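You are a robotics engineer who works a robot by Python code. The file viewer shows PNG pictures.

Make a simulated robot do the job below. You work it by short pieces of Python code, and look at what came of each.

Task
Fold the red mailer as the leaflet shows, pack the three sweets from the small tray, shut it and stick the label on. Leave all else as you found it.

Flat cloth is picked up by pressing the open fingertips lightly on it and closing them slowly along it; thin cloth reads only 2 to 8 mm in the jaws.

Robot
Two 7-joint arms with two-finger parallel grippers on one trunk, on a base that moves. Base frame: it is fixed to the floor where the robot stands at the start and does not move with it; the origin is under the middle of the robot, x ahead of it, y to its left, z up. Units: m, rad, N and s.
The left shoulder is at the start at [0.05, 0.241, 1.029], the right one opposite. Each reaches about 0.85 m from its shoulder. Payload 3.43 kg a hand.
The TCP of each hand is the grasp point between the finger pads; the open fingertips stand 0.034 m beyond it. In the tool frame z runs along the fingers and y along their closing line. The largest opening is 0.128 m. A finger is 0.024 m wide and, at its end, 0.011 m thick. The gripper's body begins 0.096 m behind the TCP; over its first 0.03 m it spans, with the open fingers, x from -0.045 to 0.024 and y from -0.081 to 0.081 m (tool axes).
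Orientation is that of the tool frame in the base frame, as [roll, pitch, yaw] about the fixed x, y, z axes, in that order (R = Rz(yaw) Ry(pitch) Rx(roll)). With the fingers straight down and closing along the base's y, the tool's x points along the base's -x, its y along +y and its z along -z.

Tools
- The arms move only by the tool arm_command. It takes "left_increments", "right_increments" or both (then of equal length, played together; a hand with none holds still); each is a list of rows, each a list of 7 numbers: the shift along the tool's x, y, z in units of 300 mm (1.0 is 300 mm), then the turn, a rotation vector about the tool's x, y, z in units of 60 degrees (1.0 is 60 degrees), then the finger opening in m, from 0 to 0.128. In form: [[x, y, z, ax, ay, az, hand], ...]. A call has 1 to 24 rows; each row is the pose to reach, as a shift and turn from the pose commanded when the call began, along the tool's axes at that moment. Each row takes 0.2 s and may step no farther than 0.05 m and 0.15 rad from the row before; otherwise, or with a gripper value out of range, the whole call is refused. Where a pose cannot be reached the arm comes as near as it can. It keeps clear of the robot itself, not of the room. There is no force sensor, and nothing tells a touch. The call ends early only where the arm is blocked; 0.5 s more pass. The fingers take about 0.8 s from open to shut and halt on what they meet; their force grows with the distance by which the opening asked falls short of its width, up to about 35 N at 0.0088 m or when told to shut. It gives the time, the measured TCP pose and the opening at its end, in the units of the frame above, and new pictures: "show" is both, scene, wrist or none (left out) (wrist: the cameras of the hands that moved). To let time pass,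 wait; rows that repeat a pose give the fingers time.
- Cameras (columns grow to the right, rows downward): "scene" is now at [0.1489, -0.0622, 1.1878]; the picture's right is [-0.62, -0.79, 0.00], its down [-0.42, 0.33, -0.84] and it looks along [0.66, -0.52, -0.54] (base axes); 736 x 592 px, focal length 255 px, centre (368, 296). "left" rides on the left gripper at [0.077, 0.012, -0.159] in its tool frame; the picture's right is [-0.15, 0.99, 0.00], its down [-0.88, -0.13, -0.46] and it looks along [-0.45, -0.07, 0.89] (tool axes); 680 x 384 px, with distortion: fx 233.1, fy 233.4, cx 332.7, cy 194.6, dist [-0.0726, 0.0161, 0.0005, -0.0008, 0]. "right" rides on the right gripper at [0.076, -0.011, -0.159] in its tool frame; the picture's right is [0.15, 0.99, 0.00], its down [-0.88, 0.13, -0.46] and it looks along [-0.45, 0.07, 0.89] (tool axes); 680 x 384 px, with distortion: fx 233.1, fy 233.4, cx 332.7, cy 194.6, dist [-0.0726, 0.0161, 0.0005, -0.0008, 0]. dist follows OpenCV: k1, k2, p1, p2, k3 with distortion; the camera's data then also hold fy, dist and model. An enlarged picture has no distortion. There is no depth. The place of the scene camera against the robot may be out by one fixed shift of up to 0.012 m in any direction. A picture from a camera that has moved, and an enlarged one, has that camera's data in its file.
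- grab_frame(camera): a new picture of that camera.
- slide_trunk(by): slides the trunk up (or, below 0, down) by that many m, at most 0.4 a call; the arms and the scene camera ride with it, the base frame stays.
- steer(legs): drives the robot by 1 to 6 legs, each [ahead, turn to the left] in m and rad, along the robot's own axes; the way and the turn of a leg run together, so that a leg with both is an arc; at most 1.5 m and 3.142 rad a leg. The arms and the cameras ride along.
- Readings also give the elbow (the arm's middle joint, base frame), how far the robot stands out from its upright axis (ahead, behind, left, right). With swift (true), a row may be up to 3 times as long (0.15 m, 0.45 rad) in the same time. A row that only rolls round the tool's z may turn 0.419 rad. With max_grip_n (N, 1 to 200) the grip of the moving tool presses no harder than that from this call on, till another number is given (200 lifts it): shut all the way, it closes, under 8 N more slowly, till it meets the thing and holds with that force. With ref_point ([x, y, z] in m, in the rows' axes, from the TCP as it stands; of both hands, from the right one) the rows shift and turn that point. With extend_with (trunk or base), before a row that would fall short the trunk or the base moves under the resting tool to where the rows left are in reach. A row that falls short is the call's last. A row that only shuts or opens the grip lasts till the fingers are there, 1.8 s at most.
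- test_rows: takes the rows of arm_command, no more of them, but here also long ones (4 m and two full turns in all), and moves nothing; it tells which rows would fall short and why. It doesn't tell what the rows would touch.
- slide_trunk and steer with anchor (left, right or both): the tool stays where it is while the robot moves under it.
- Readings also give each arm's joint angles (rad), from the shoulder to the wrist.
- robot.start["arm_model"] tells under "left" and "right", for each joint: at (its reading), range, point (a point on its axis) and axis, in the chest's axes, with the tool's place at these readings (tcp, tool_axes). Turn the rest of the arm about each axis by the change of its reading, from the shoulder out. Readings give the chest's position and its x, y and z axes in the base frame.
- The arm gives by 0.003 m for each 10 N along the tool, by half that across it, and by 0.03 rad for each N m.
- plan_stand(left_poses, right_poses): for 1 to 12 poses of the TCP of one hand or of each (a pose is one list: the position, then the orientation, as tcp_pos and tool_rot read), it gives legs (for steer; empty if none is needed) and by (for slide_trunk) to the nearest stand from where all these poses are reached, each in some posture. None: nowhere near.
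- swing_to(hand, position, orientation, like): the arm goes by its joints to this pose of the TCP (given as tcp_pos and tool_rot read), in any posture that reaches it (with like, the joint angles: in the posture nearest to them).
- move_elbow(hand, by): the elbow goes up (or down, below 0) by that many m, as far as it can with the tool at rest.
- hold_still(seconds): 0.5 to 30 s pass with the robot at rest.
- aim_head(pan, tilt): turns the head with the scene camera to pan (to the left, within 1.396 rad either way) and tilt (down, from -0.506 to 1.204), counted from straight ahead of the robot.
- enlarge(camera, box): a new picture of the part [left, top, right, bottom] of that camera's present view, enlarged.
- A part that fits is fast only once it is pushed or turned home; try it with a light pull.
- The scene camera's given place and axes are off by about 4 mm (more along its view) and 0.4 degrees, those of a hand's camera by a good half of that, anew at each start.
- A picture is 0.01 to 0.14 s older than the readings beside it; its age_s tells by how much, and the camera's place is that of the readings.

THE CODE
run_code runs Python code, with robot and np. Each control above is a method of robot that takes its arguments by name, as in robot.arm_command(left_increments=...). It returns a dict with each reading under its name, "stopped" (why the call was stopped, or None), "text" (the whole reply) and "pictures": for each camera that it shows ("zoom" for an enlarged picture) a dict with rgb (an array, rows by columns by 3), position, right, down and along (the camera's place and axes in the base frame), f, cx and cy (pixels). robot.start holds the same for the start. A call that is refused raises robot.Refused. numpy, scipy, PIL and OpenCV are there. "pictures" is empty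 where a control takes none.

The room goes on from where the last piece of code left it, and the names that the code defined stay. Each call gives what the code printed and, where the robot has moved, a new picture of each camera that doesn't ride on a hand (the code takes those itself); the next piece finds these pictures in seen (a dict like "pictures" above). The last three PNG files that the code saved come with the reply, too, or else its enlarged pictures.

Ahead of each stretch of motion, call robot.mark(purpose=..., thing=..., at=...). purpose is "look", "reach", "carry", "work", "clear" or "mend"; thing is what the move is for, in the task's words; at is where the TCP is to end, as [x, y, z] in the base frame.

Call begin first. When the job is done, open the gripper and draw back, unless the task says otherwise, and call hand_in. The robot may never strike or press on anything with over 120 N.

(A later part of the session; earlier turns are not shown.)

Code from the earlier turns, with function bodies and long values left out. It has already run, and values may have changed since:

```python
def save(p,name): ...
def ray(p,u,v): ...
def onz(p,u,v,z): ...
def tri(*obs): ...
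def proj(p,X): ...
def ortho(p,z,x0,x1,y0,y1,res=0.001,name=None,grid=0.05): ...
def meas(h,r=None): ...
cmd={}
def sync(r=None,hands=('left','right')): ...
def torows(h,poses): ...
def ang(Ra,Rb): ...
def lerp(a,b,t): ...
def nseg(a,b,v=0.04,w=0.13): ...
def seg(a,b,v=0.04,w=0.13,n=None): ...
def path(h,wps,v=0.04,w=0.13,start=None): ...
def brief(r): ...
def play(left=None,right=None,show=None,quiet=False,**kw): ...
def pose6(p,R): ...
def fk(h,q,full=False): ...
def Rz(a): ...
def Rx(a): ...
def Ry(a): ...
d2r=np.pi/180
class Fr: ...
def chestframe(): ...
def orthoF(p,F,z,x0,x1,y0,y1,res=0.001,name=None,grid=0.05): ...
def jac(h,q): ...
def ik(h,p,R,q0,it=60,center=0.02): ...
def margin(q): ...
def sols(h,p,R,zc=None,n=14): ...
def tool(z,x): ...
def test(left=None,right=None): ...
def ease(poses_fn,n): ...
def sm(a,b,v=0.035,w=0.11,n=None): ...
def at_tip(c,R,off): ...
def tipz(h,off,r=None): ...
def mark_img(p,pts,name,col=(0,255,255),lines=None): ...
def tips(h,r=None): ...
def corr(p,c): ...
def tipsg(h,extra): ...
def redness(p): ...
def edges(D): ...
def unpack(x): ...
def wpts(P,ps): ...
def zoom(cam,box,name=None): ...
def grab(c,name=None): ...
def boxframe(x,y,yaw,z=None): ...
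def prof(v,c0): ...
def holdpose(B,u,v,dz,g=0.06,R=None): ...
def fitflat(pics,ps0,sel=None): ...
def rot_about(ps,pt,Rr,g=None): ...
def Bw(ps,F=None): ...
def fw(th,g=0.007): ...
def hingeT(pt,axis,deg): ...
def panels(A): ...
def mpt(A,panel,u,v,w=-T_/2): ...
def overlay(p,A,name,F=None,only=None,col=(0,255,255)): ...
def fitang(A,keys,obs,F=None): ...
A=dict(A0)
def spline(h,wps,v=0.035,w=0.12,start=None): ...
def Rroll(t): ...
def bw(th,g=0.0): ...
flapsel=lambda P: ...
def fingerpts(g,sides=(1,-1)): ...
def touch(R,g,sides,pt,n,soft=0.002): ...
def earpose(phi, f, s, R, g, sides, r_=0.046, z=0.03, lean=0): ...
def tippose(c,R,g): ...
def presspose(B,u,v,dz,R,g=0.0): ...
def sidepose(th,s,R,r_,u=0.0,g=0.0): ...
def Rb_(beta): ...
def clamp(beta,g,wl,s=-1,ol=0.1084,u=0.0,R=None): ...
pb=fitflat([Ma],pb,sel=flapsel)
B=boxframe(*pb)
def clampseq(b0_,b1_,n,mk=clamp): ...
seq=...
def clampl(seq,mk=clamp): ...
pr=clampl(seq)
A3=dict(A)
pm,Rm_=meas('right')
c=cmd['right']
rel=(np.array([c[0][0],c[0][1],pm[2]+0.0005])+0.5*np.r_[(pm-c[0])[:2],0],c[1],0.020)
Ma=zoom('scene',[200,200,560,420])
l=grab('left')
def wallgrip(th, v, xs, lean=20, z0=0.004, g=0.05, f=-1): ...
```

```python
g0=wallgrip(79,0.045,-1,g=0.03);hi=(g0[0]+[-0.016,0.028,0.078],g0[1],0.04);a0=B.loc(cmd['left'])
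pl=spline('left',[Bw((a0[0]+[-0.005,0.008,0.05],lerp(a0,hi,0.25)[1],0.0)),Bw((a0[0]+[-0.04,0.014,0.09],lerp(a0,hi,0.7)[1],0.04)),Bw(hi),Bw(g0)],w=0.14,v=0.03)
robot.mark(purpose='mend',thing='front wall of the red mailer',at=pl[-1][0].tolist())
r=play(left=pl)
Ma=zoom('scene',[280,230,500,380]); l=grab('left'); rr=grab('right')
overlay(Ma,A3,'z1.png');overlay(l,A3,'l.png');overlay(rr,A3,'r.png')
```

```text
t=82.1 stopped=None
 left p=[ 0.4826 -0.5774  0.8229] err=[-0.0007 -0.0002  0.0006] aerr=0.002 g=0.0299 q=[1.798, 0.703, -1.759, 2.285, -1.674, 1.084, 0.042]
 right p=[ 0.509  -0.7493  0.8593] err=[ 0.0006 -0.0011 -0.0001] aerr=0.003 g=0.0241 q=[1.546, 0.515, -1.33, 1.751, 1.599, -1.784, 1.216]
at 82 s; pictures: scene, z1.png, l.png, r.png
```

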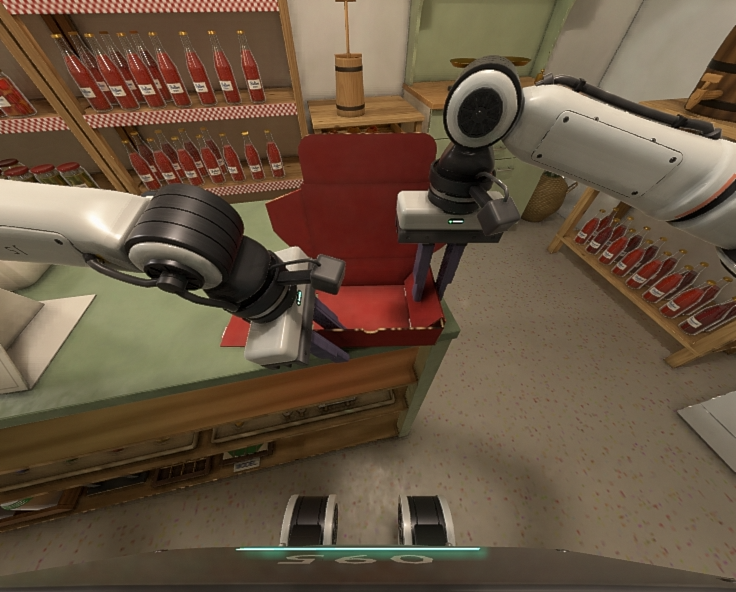

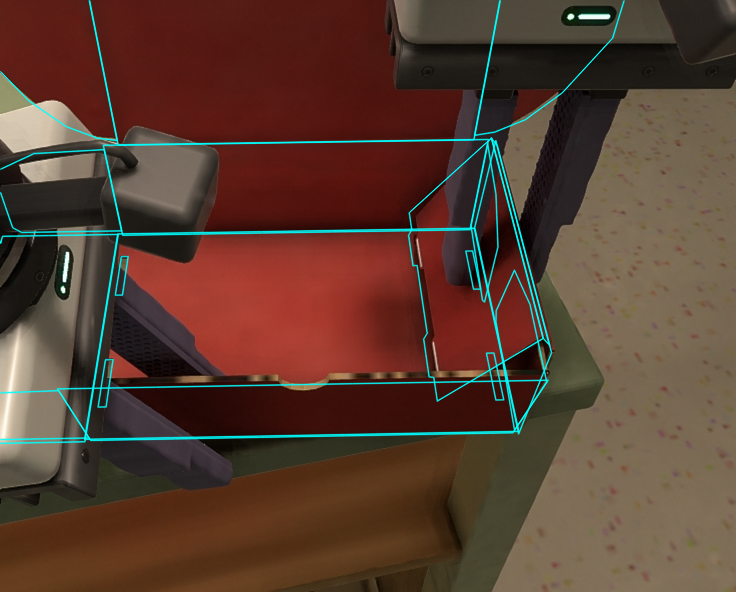

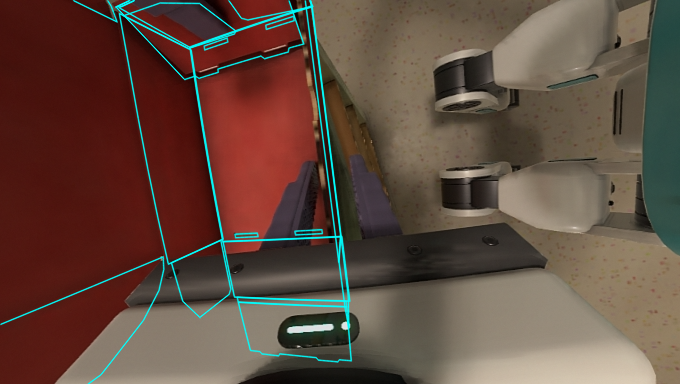

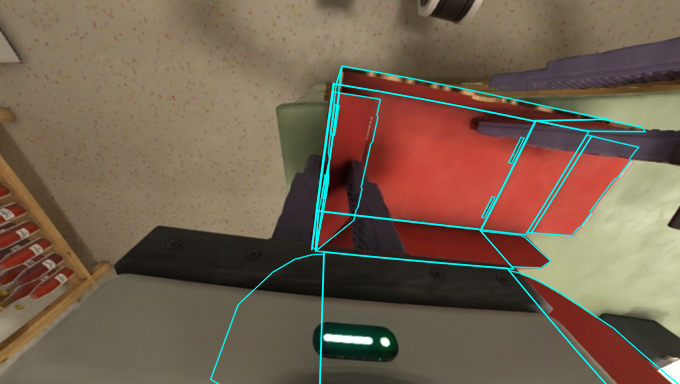

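```python
robot.mark(purpose='mend',thing='front wall of the red mailer',at=Bw(wallgrip(90,0.045,-1))[0].tolist())
w83=Bw(wallgrip(83,0.045,-1,g=0.0))
r=play(left=[(w83[0],w83[1],0.014),w83,w83,w83],quiet=True)
back=Bw(clamp(87,0.037,0.042))
pr=[(cmd['right'][0],cmd['right'][1],0.037)]+[(p,R,0.037) for p,R,g in seg(cmd['right'],back,n=2)]+[back]*4
pl=[w83]*4+[Bw(wallgrip(t,0.045,-1,g=0.0)) for t in(86,89,90.5)]
r=play(pl,pr)
A3['front']=90;A3.update(spR=50,inR=80)
Ma=zoom('scene',[380,260,480,360],'z1.png'); rr=zoom('right',[280,50,440,200],'r.png'); l=zoom('left',[100,0,360,130],'l.png')
```

```text
t=85.2 stopped=None
 left p=[ 0.4908 -0.581   0.8237] err=[-0.0003 -0.0012  0.0006] aerr=0.004 g=0.0026 q=[1.754, 0.682, -1.716, 2.096, -1.396, 1.131, -0.162]
 right p=[ 0.5099 -0.7424  0.8592] err=[ 0.0001 -0.0001 -0.0007] aerr=0.007 g=0.0374 q=[1.538, 0.515, -1.318, 1.752, 1.604, -1.766, 1.216]
at 85 s; pictures: scene, z1.png, r.png, l.png
```

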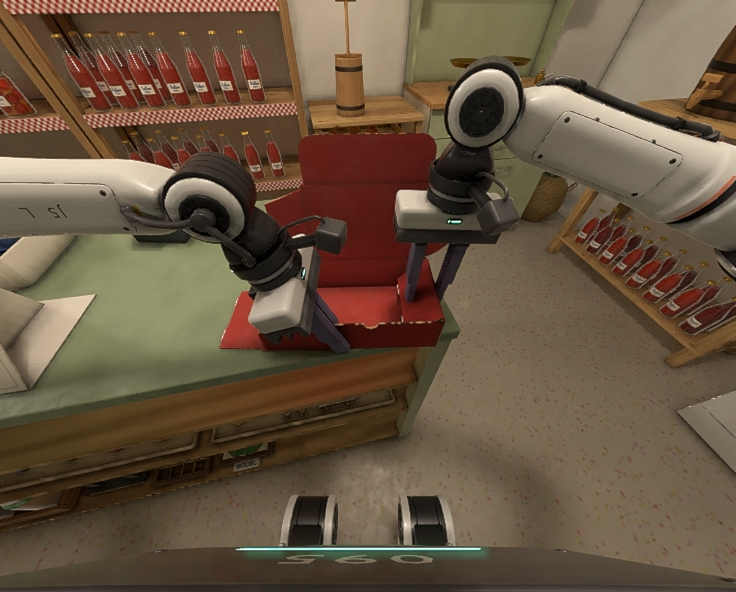

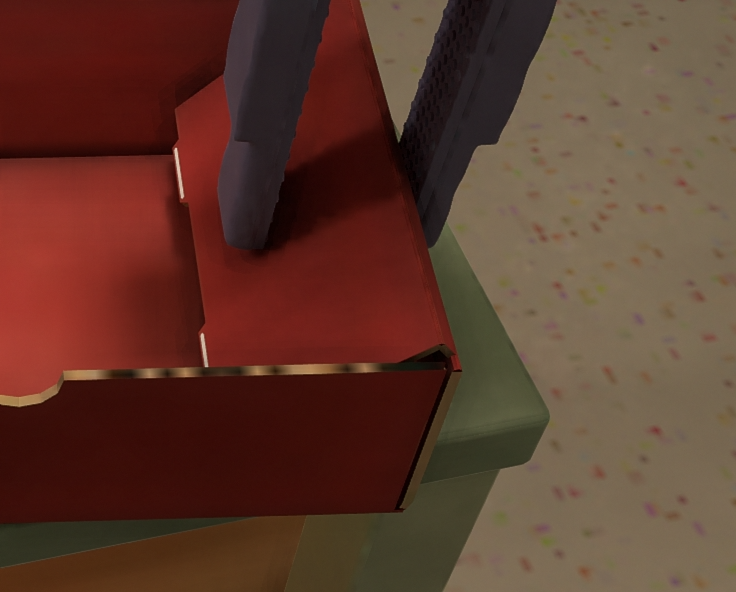

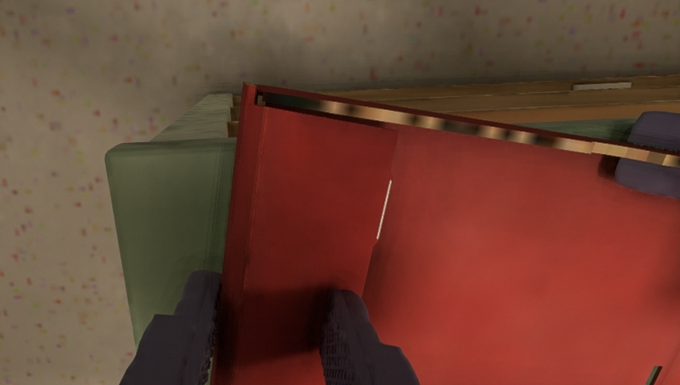

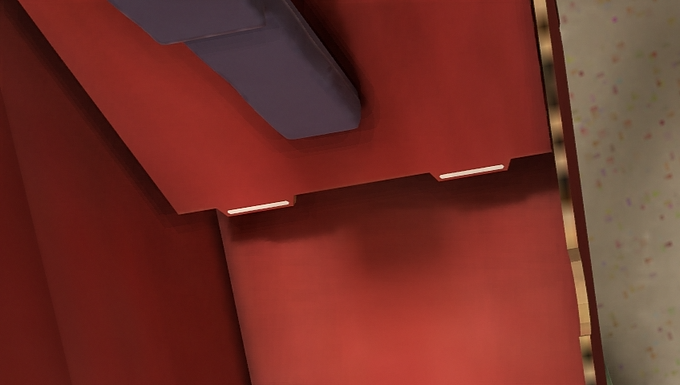

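```python
seq=[(87.5,0.033,0.039),(88,0.029,0.037),(88.5,0.025,0.035),(89,0.021,0.033),(89.5,0.017,0.032),(90,0.013,0.031),(90,0.010,0.031)]
pr=clampl(seq);pr[-1]=(pr[-1][0],pr[-1][1],0.0);pr+=[pr[-1]]*2
robot.mark(purpose='work',thing='right inner wall of the red mailer',at=pr[-1][0].tolist())
r=play(right=pr,max_grip_n=10)
Ma=zoom('scene',[380,260,480,360],'z1.png'); rr=zoom('right',[280,50,440,200],'r.png'); l=zoom('left',[100,0,360,130],'l.png')
```

```text
t=87.4 stopped=None
 left p=[ 0.4912 -0.581   0.8238] err=[ 0.0001 -0.0012  0.0007] aerr=0.001 g=0.0026 q=[1.752, 0.682, -1.714, 2.094, -1.395, 1.133, -0.168]
 right p=[ 0.507  -0.7541  0.8466] err=[ 0.0009 -0.0007 -0.0014] aerr=0.008 g=0.0120 q=[1.527, 0.52, -1.346, 1.756, 1.576, -1.784, 1.21]
at 88 s; pictures: scene, z1.png, r.png, l.png
```

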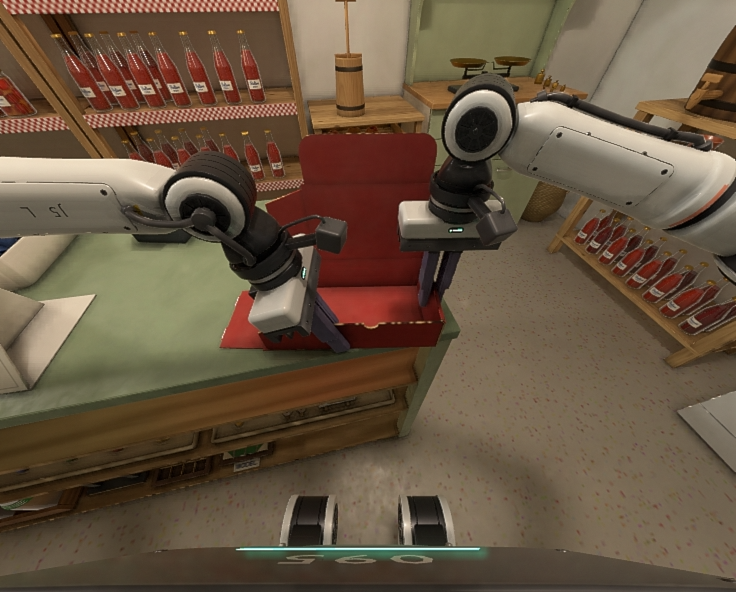

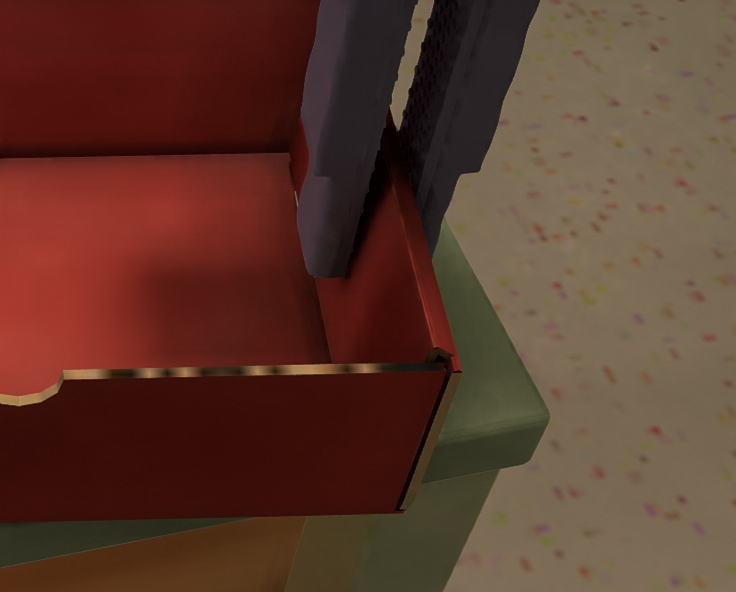

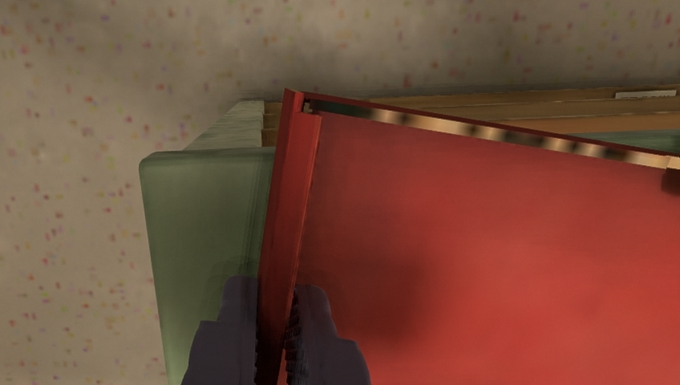

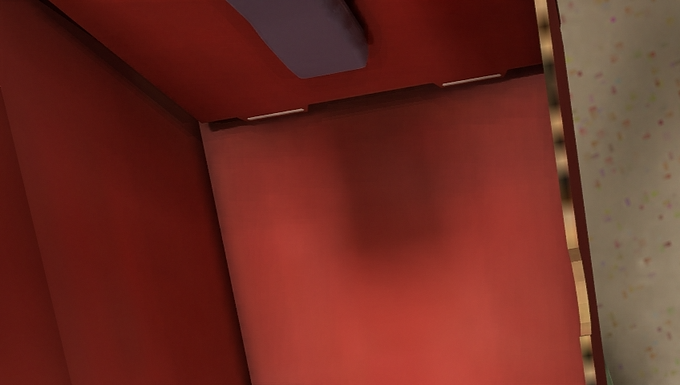

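```python
l0=zoom('left',[170,10,320,70],'z2.png')
c=cmd['right']
r=play(right=[c,c,c],max_grip_n=25)
Ma=zoom('scene',[410,290,460,340],'z1.png'); l=zoom('left',[170,10,320,70],'l.png')
```

```text
t=88.2 stopped=None
 left p=[ 0.4913 -0.5806  0.8238] err=[ 0.0002 -0.0008  0.0007] aerr=0.003 g=0.0026 q=[1.752, 0.684, -1.716, 2.096, -1.395, 1.133, -0.166]
 right p=[ 0.5081 -0.7549  0.8467] err=[ 0.002  -0.0015 -0.0013] aerr=0.006 g=0.0081 q=[1.527, 0.522, -1.344, 1.756, 1.576, -1.784, 1.208]
at 89 s; pictures: scene, z2.png, z1.png, l.png
```

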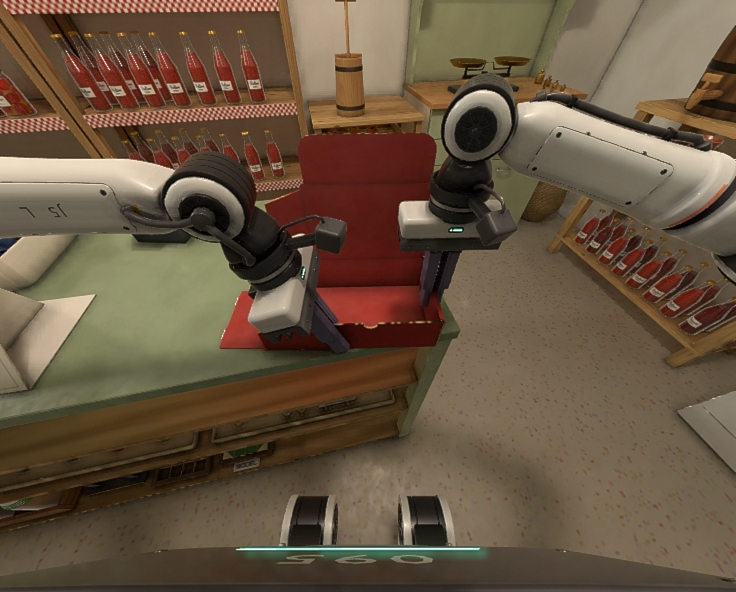

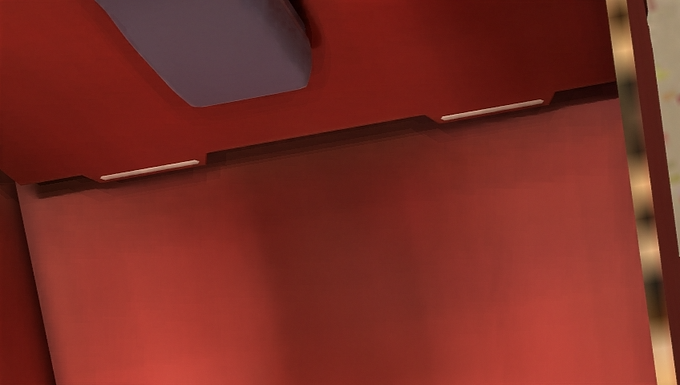

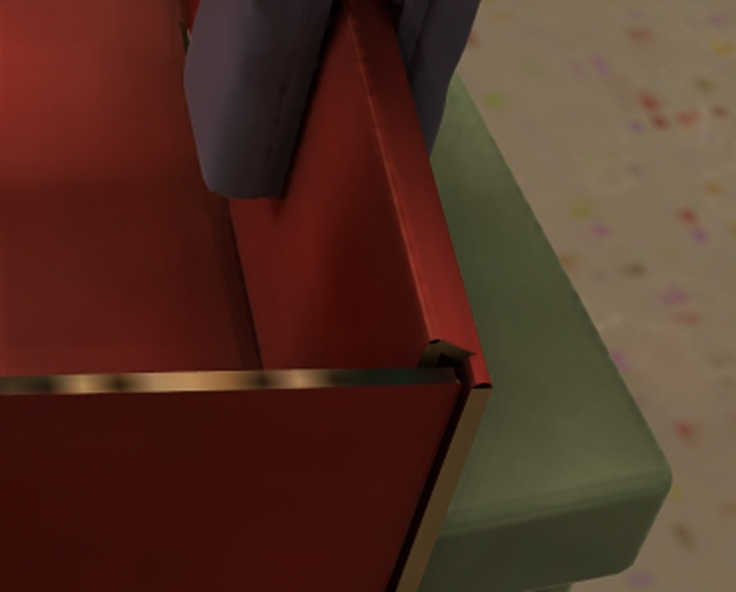

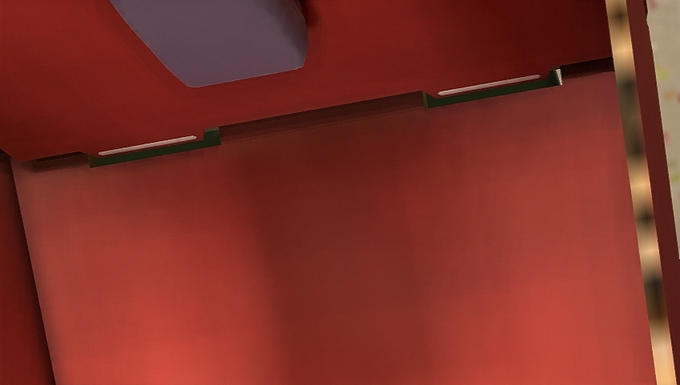

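```python
def onplane(p,u,v,F,axis,val):
    o,dd=ray(p,u,v);o=F.l(o);dd=F.R.T@dd;return o+dd*(val-o[axis])/dd[axis]
for uv in[(90,167),(220,144),(428,107),(561,85)]: print('slot inner edge',onplane(l,*uv,B,2,0))
for uv in[(100,153),(194,138),(440,93),(538,77),(300,112),(50,157)]: print('bead/edge',onplane(l,*uv,B,1,-0.0995),onplane(l,*uv,B,1,-0.1015))
A3.update(spR=90,inR=90,sideR=90,front=90);overlay(Ma,A3,'z1.png',only=['sideR','spR','inR','front']);overlay(l,A3,'l.png',only=['inR','slot'])
rr=zoom('right',[325,60,375,110],'z2.png')
```

```text
slot inner edge [ 0.05   -0.1021  0.    ]
slot inner edge [ 0.0213 -0.1023  0.    ]
slot inner edge [-0.0235 -0.1026  0.    ]
slot inner edge [-0.0516 -0.1026  0.    ]
bead/edge [ 0.0429 -0.0995  0.0075] [ 0.0447 -0.1015  0.0045]
bead/edge [ 0.0231 -0.0995  0.0073] [ 0.0246 -0.1015  0.0042]
bead/edge [-0.0284 -0.0995  0.0082] [-0.0277 -0.1015  0.0052]
bead/edge [-0.0483 -0.0995  0.0081] [-0.0478 -0.1015  0.005 ]
bead/edge [-0.0003 -0.0995  0.0095] [ 0.0009 -0.1015  0.0065]
bead/edge [ 0.0526 -0.0995  0.0088] [ 0.0545 -0.1015  0.0057]
at 89 s; pictures: z1.png, l.png, z2.png
```

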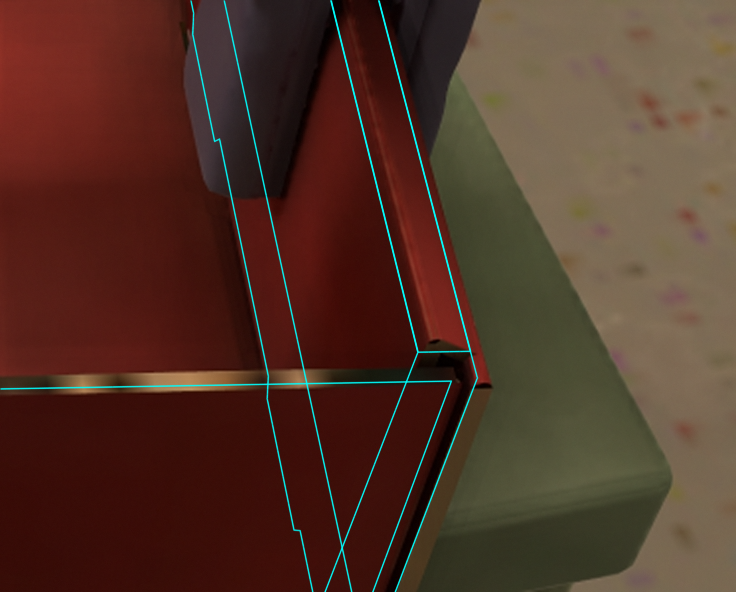

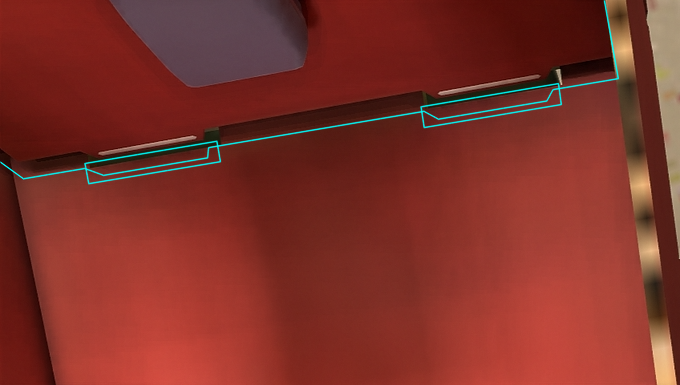

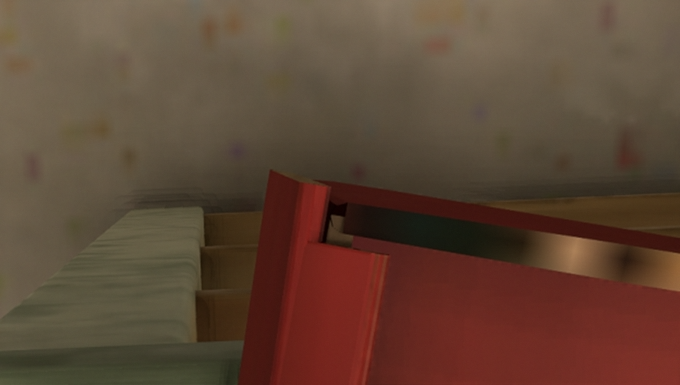

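```python
c=cmd['right'];dn=(c[0]+[0,0,-0.010],c[1],0.0)
robot.mark(purpose='work',thing='right inner wall of the red mailer',at=dn[0].tolist())
r=play(right=seg(c,dn,n=5)+[dn],max_grip_n=16)
Ma=zoom('scene',[410,290,460,340],'z1.png'); l=zoom('left',[170,10,320,70],'l.png')
```

```text
t=89.8 stopped=None
 left p=[ 0.4911 -0.5806  0.8239] err=[-0.     -0.0008  0.0008] aerr=0.003 g=0.0026 q=[1.752, 0.681, -1.716, 2.093, -1.396, 1.133, -0.166]
 right p=[ 0.5079 -0.755   0.8464] err=[ 0.0018 -0.0016  0.0084] aerr=0.006 g=0.0080 q=[1.524, 0.522, -1.344, 1.754, 1.571, -1.782, 1.204]
at 90 s; pictures: scene, z1.png, l.png
```

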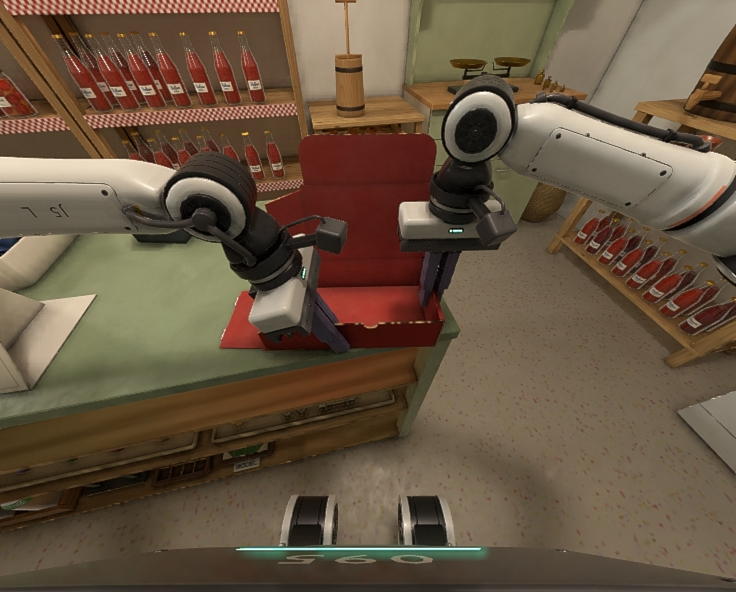

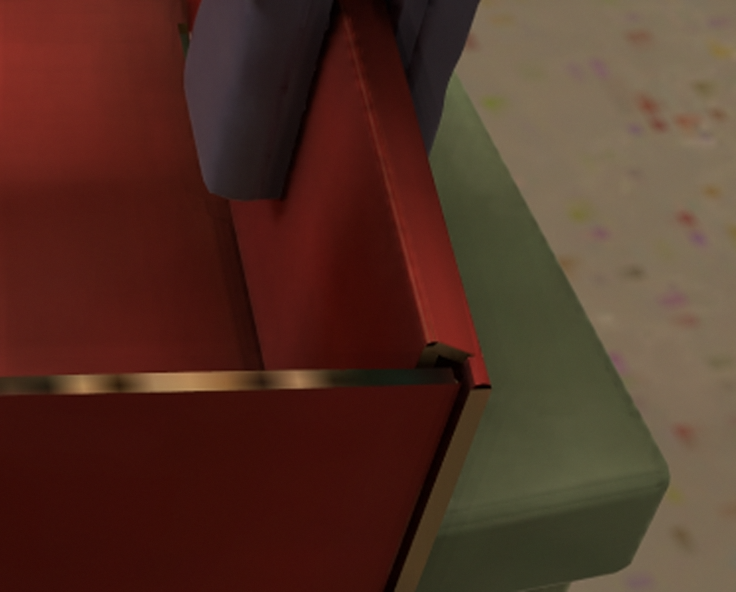

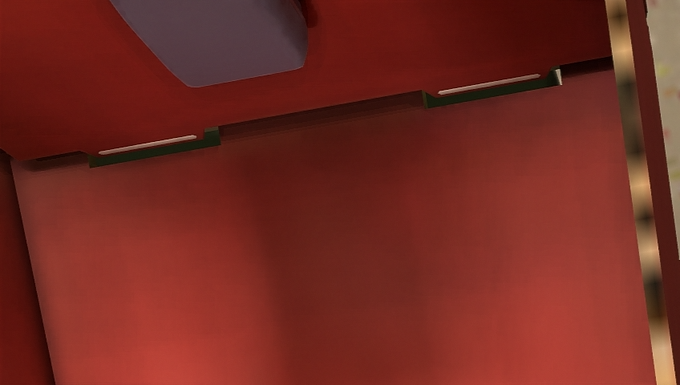

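```python
c=cmd['right'];dn=(c[0]+[0,0,-0.003],c[1],0.0)
r=play(right=[c,c]+seg(c,dn,n=3)+[dn],max_grip_n=7)
Ma=zoom('scene',[410,290,460,340],'z1.png'); l=zoom('left',[170,10,320,70],'l.png')
```

```text
t=91.1 stopped=None
 left p=[ 0.4909 -0.5806  0.8239] err=[-0.0002 -0.0008  0.0008] aerr=0.003 g=0.0026 q=[1.752, 0.681, -1.716, 2.093, -1.396, 1.133, -0.166]
 right p=[ 0.5079 -0.755   0.8463] err=[ 0.0018 -0.0016  0.0113] aerr=0.005 g=0.0080 q=[1.522, 0.522, -1.342, 1.754, 1.571, -1.782, 1.203]
at 91 s; pictures: scene, z1.png, l.png
```

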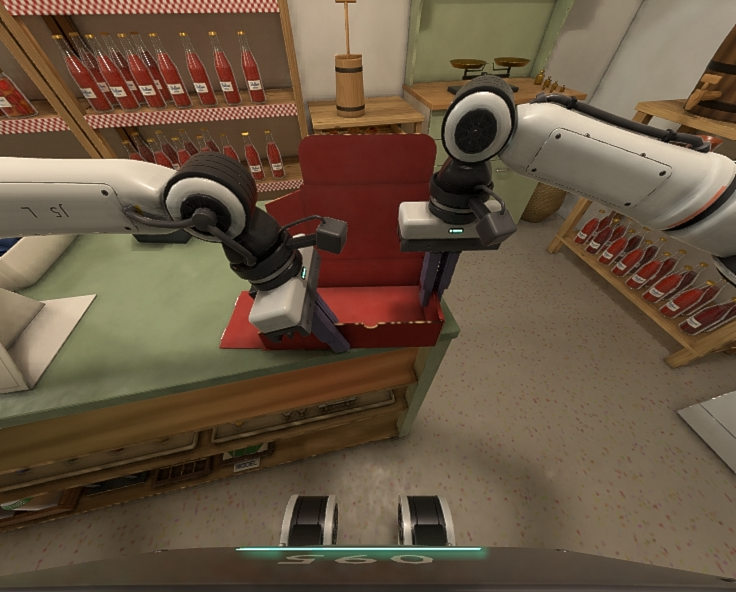

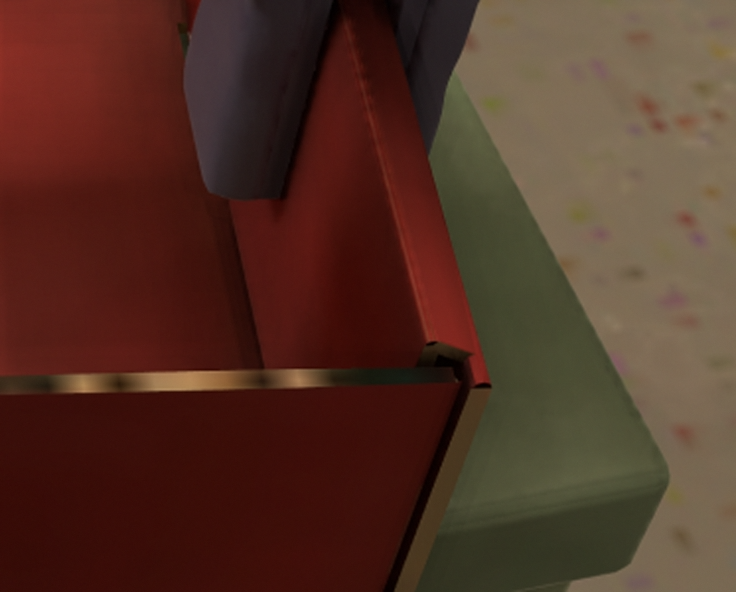

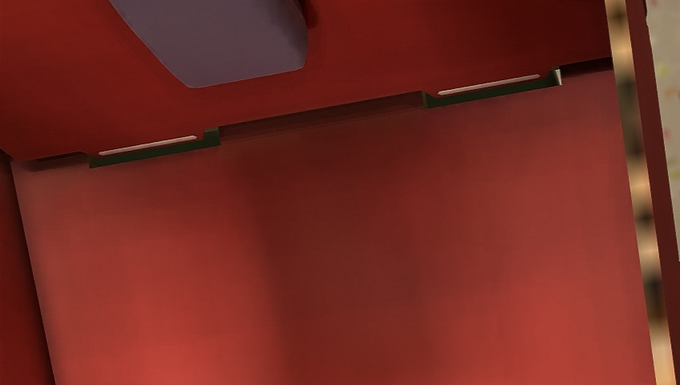

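```python
c=cmd['right'];up=(c[0]+[0.001,-0.001,0.004],c[1],0.0125)
r=play(right=[up]*4,max_grip_n=16)
Ma=zoom('scene',[410,290,460,340],'z1.png'); l=zoom('left',[170,10,320,70],'l.png')
```

```text
t=92.0 stopped=None
 left p=[ 0.4911 -0.5812  0.824 ] err=[-0.     -0.0014  0.0009] aerr=0.003 g=0.0026 q=[1.754, 0.679, -1.714, 2.094, -1.395, 1.134, -0.164]
 right p=[ 0.509  -0.7546  0.8405] err=[ 0.0019 -0.0002  0.0015] aerr=0.005 g=0.0122 q=[1.513, 0.522, -1.351, 1.758, 1.56, -1.772, 1.204]
at 92 s; pictures: scene, z1.png, l.png
```

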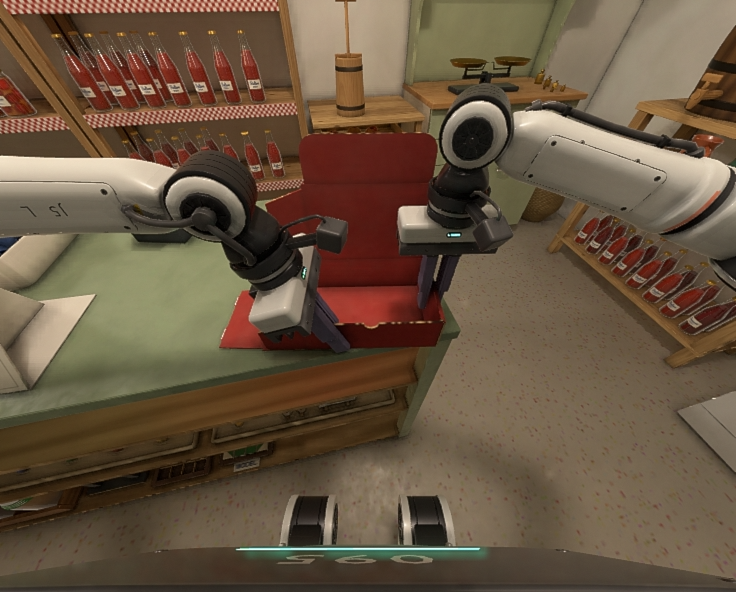

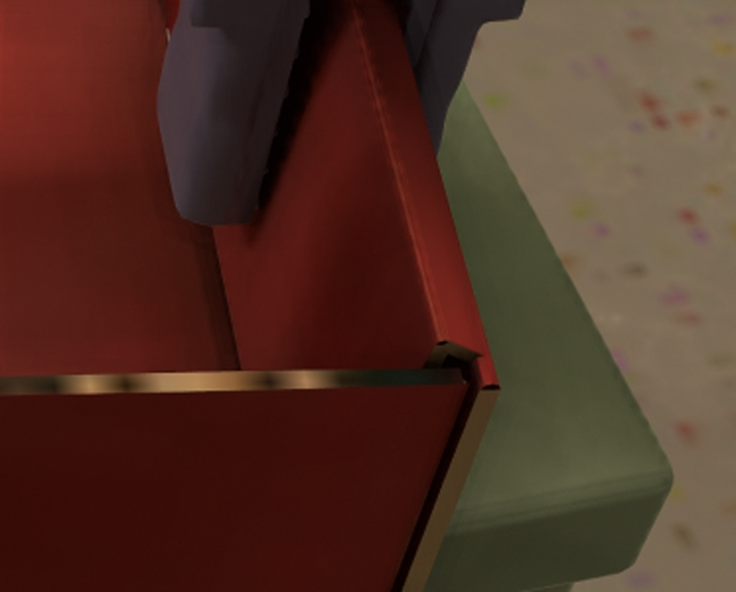

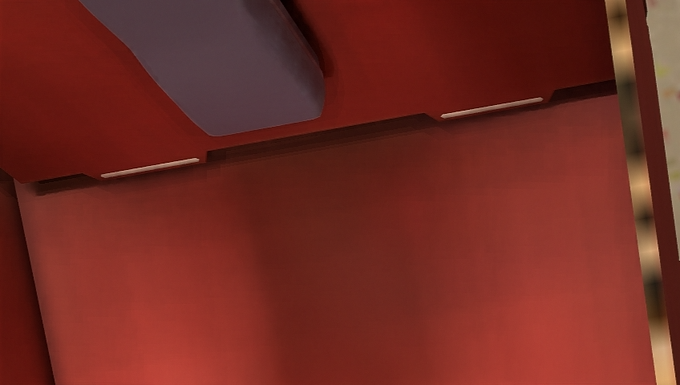

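```python
c=cmd['right'];p0=B.loc(c);print(p0[0]+p0[1]@[0,0,0.034])
def pinchR(wl,g,o=0.1040): return Bw(tippose([0,-o,wl],Rb_(90),g))
pr=[pinchR(0.019,0.0125,0.1030),pinchR(0.016,0.0055,0.1032),pinchR(0.013,0.0055,0.1036),pinchR(0.010,0.0055),pinchR(0.007,0.0055),pinchR(0.004,0.0055),pinchR(0.002,0.0055)]
robot.mark(purpose='mend',thing='right inner wall of the red mailer',at=pr[-1][0].tolist())
r=play(right=pr,max_grip_n=25)
print(B.l(tips('right')))
Ma=zoom('scene',[410,290,460,340],'z1.png'); l=zoom('left',[170,10,320,70],'l.png')
```

```text
[ 0.0013 -0.104   0.022 ]
t=93.7 stopped=None
 left p=[ 0.4909 -0.5809  0.8239] err=[-0.0002 -0.0011  0.0008] aerr=0.003 g=0.0026 q=[1.752, 0.681, -1.716, 2.093, -1.396, 1.133, -0.166]
 right p=[ 0.5071 -0.7559  0.8275] err=[ 0.0012 -0.002   0.0085] aerr=0.005 g=0.0089 q=[1.489, 0.532, -1.36, 1.773, 1.532, -1.751, 1.206]
[[ 0.0139 -0.1099  0.0106]
 [-0.0101 -0.11    0.0104]
 [ 0.0139 -0.101   0.0106]
 [-0.0101 -0.1011  0.0104]]
at 94 s; pictures: scene, z1.png, l.png
```

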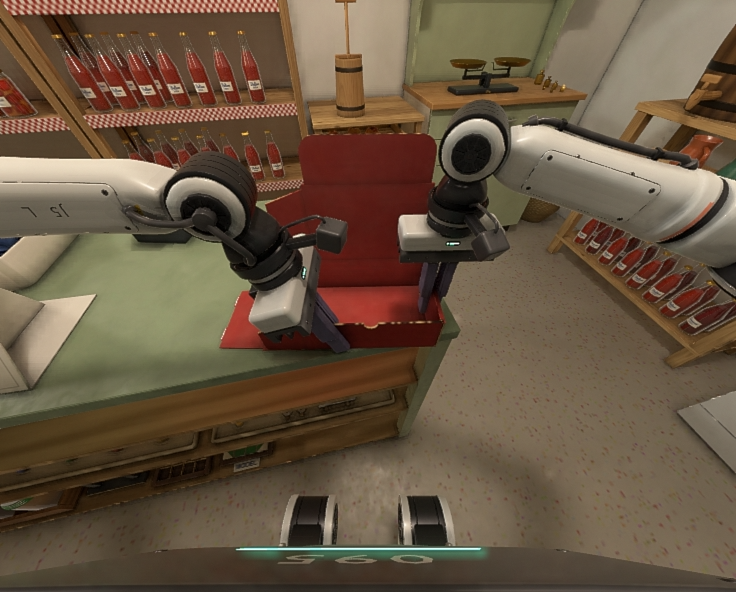

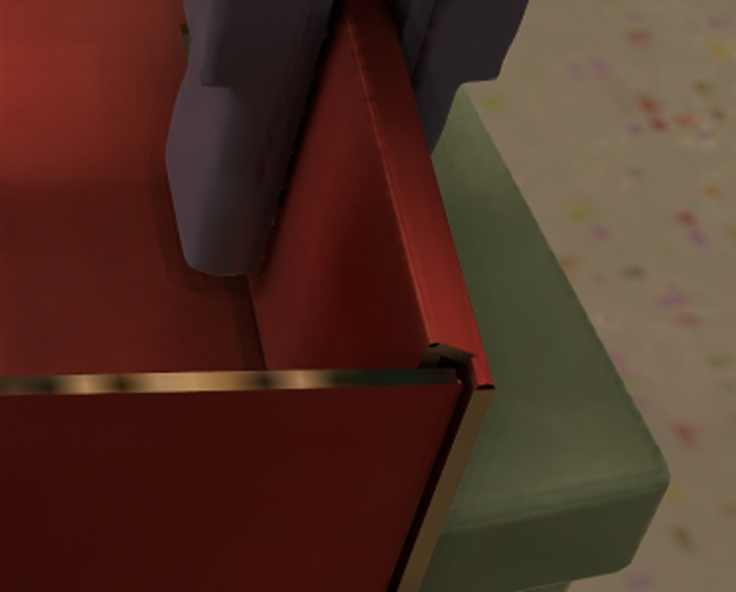

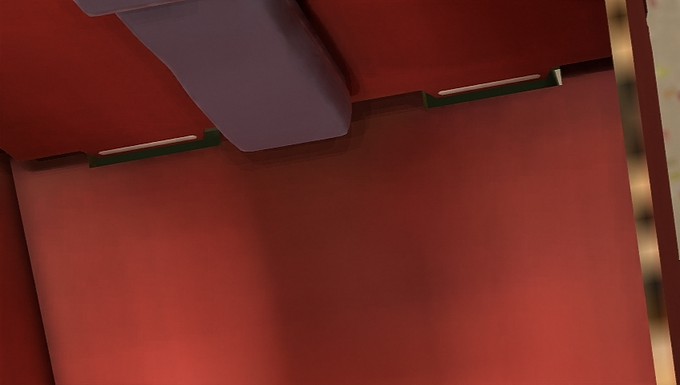

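```python
le=63*d2r
RP=Rz(8*d2r)@tool([0,-np.sin(le),-np.cos(le)],[0,-1,1])
def spinepress(dz,u=-0.040):
    apex=np.array([u,-0.1015,0.0715+dz]); return Bw((apex-RP@np.array([-0.012,0,0.034-0.009]),RP,0.0))
a0=B.loc(cmd['left']);hv=B.loc(spinepress(0.012))
w1=(a0[0]+[0,0.012,0.04],lerp(a0,hv,0.15)[1],0.022);w2=(a0[0]+[0.002,0.0,0.078],lerp(a0,hv,0.5)[1],0.022);w3=(hv[0]+[-0.004,0.04,0.012],lerp(a0,hv,0.9)[1],0.0)
pl=[Bw((a0[0],a0[1],0.022))]+spline('left',[Bw(w1),Bw(w2),Bw(w3),Bw(hv)],v=0.028,w=0.13,start=Bw((a0[0],a0[1],0.022)))
for w_ in(w1,w2,w3,hv): print(w_[0]+w_[1]@[0,0,0.034])
test(pl+[spinepress(-0.008)])
```

```text
[-0.0687  0.0535  0.0496]
[-0.0652  0.0342  0.0926]
[-0.0426 -0.0737  0.0999]
[-0.0381 -0.1148  0.0901]
left every row is in reach
at 94 s; pictures: scene
```

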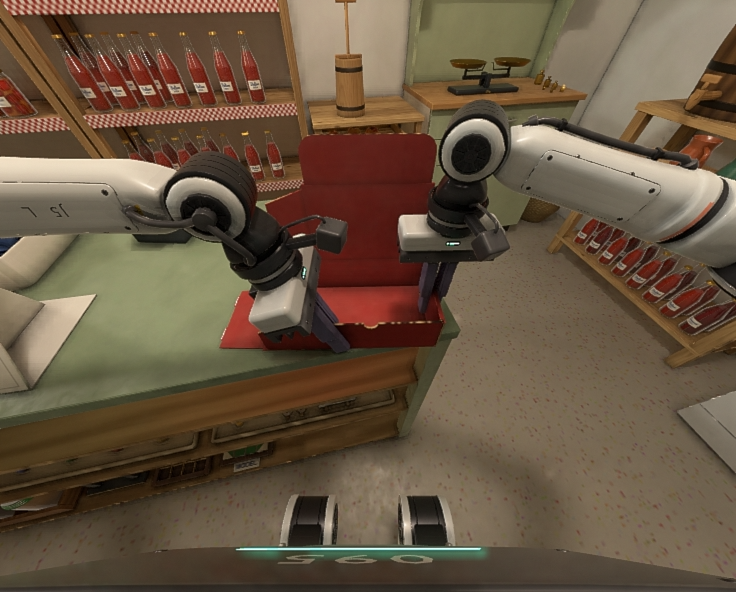

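```python
robot.mark(purpose='mend',thing='right inner wall of the red mailer',at=pl[-1][0].tolist())
r=play(left=pl)
Ma=zoom('scene',[390,280,470,360],'z1.png'); l=grab('left','l.png'); rr=zoom('right',[290,60,420,200],'r.png')
```

```text
t=97.5 stopped=None
 left p=[ 0.4731 -0.7231  0.8898] err=[ 0.0013 -0.0007  0.0013] aerr=0.007 g=0.0000 q=[1.548, 0.644, -1.651, 2.087, -1.724, 0.396, 0.103]
 right p=[ 0.5061 -0.7546  0.8274] err=[ 0.0002 -0.0007  0.0084] aerr=0.008 g=0.0088 q=[1.494, 0.531, -1.356, 1.772, 1.536, -1.756, 1.208]
at 98 s; pictures: scene, z1.png, l.png, r.png
```

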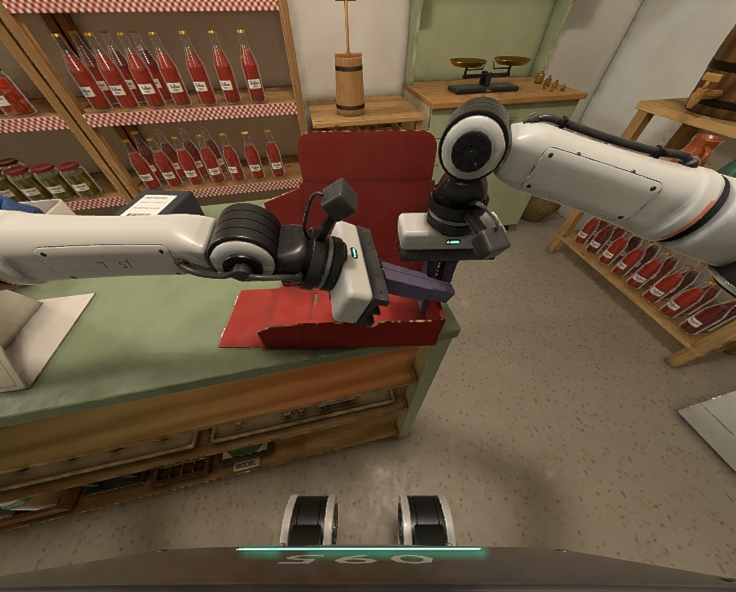

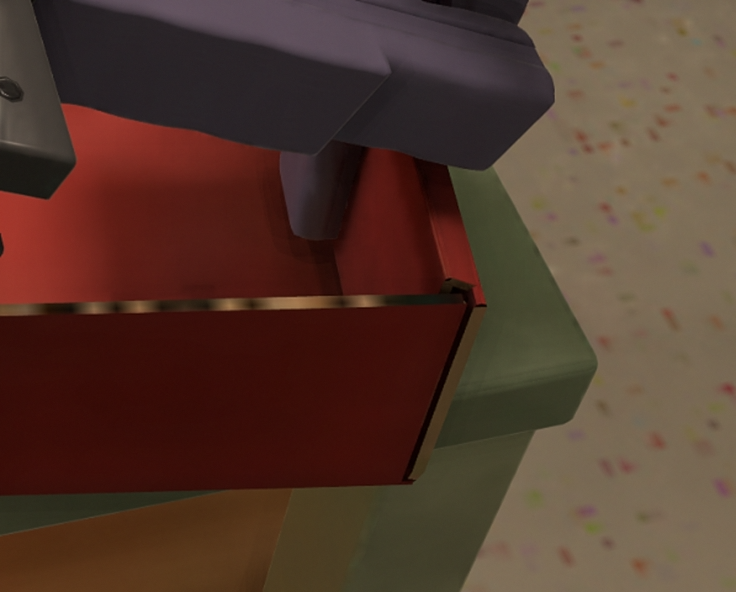

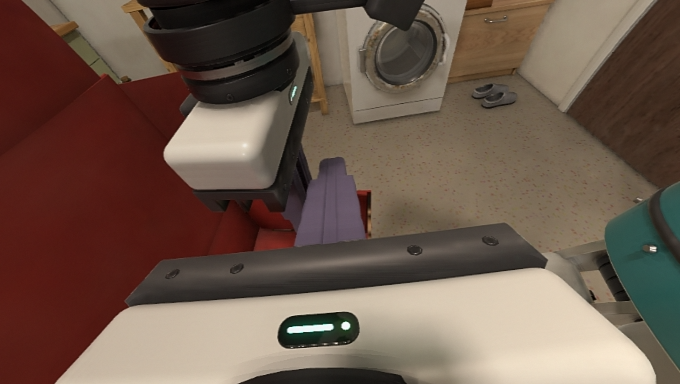

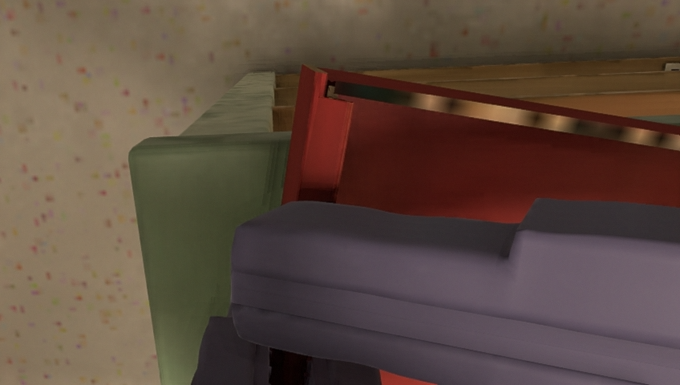

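```python
robot.mark(purpose='work',thing='right inner wall of the red mailer',at=spinepress(-0.008)[0].tolist())
r=play(left=[spinepress(z) for z in(0.006,0.002,-0.001,-0.004,-0.0065,-0.008,-0.008)])
print(B.l(tips('right')))
Ma=zoom('scene',[410,290,460,340],'z1.png'); rr=zoom('right',[290,60,420,200],'r.png')
```

```text
t=99.1 stopped=None
 left p=[ 0.4728 -0.7245  0.8763] err=[ 0.001  -0.0021  0.0078] aerr=0.019 g=0.0000 q=[1.508, 0.642, -1.662, 2.079, -1.765, 0.368, 0.093]
 right p=[ 0.5061 -0.7545  0.8271] err=[ 0.0002 -0.0006  0.0081] aerr=0.008 g=0.0088 q=[1.494, 0.529, -1.358, 1.77, 1.536, -1.756, 1.208]
[[ 0.0126 -0.1089  0.0102]
 [-0.0114 -0.109   0.01  ]
 [ 0.0126 -0.1001  0.0102]
 [-0.0114 -0.1002  0.01  ]]
at 99 s; pictures: scene, z1.png, r.png
```

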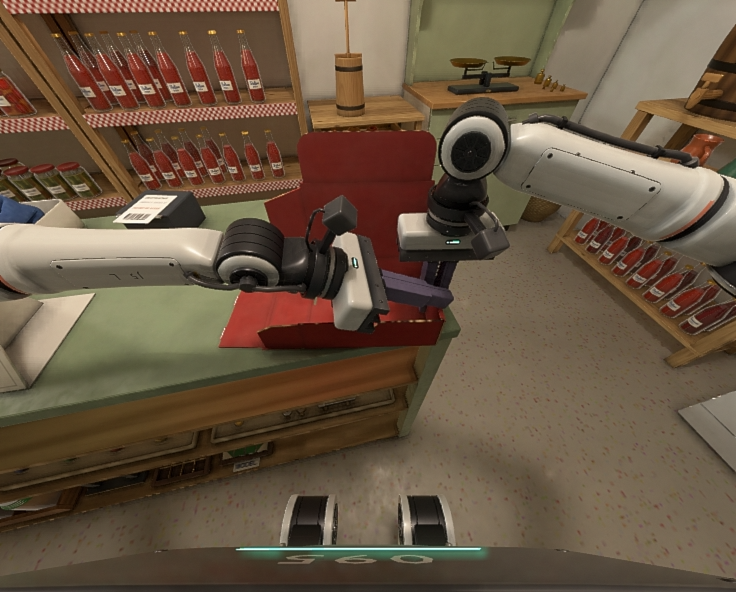

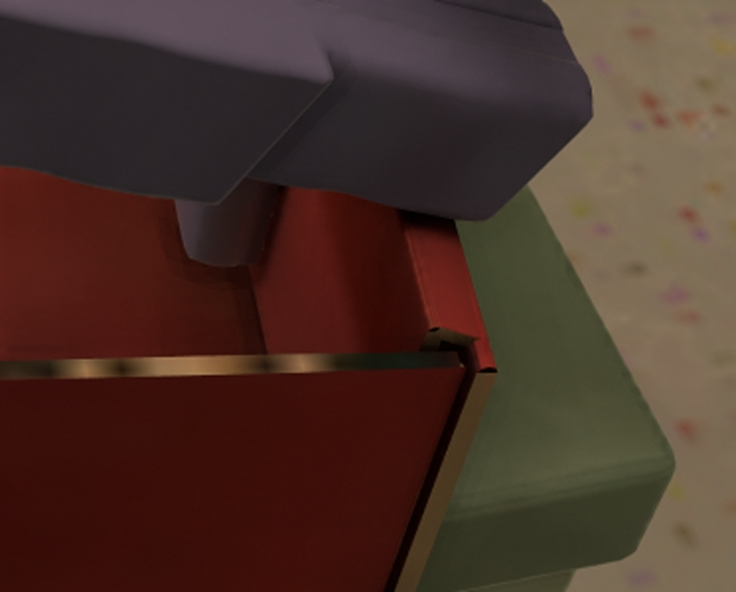

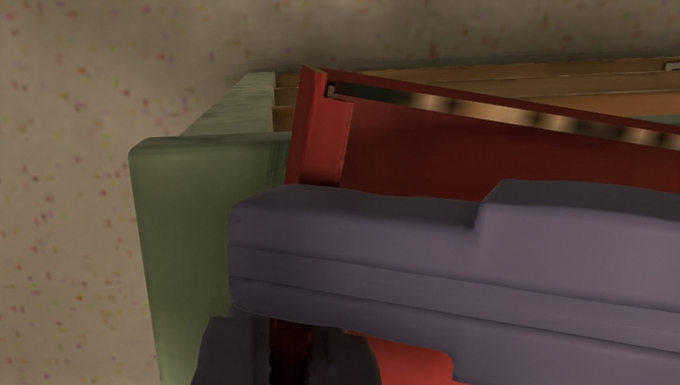

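```python
def spinepress(dz,u=-0.040,v=-0.1018):
    return Bw((np.array([u,v,0.0715+dz])-RP@np.array([-0.012,0,0.034]),RP,0.0))
def edgeL():
    p,R=meas('left');return B.l(p+R@[-0.012,0,0.034])
print(edgeL())
r=play(left=[lerp(cmd['left'],spinepress(0.004,v=-0.109),0.6),spinepress(0.004,v=-0.107),spinepress(0.004),spinepress(0.002)],quiet=True);print(edgeL())
Ma=zoom('scene',[410,290,460,340],'z2.png')
r=play(left=[spinepress(z) for z in(-0.001,-0.003,-0.005,-0.007,-0.008,-0.008)]);print(edgeL())
print(B.l(tips('right')))
Ma=zoom('scene',[410,290,460,340],'z1.png'); rr=zoom('right',[290,60,420,200],'r.png')
```

```text
[-0.0372 -0.1116  0.0676]
[-0.0399 -0.1011  0.0739]
t=101.5 stopped=None
 left p=[ 0.4719 -0.7175  0.8786] err=[-0.0012 -0.0027  0.006 ] aerr=0.020 g=0.0000 q=[1.511, 0.667, -1.669, 2.094, -1.745, 0.361, 0.07]
 right p=[ 0.5062 -0.7544  0.8269] err=[ 0.0003 -0.0005  0.0079] aerr=0.007 g=0.0088 q=[1.487, 0.529, -1.363, 1.772, 1.529, -1.749, 1.206]
[-0.0402 -0.1052  0.0699]
[[ 0.0126 -0.1089  0.01  ]
 [-0.0114 -0.1089  0.0098]
 [ 0.0126 -0.1001  0.01  ]
 [-0.0114 -0.1001  0.0098]]
at 102 s; pictures: scene, z2.png, z1.png, r.png
```

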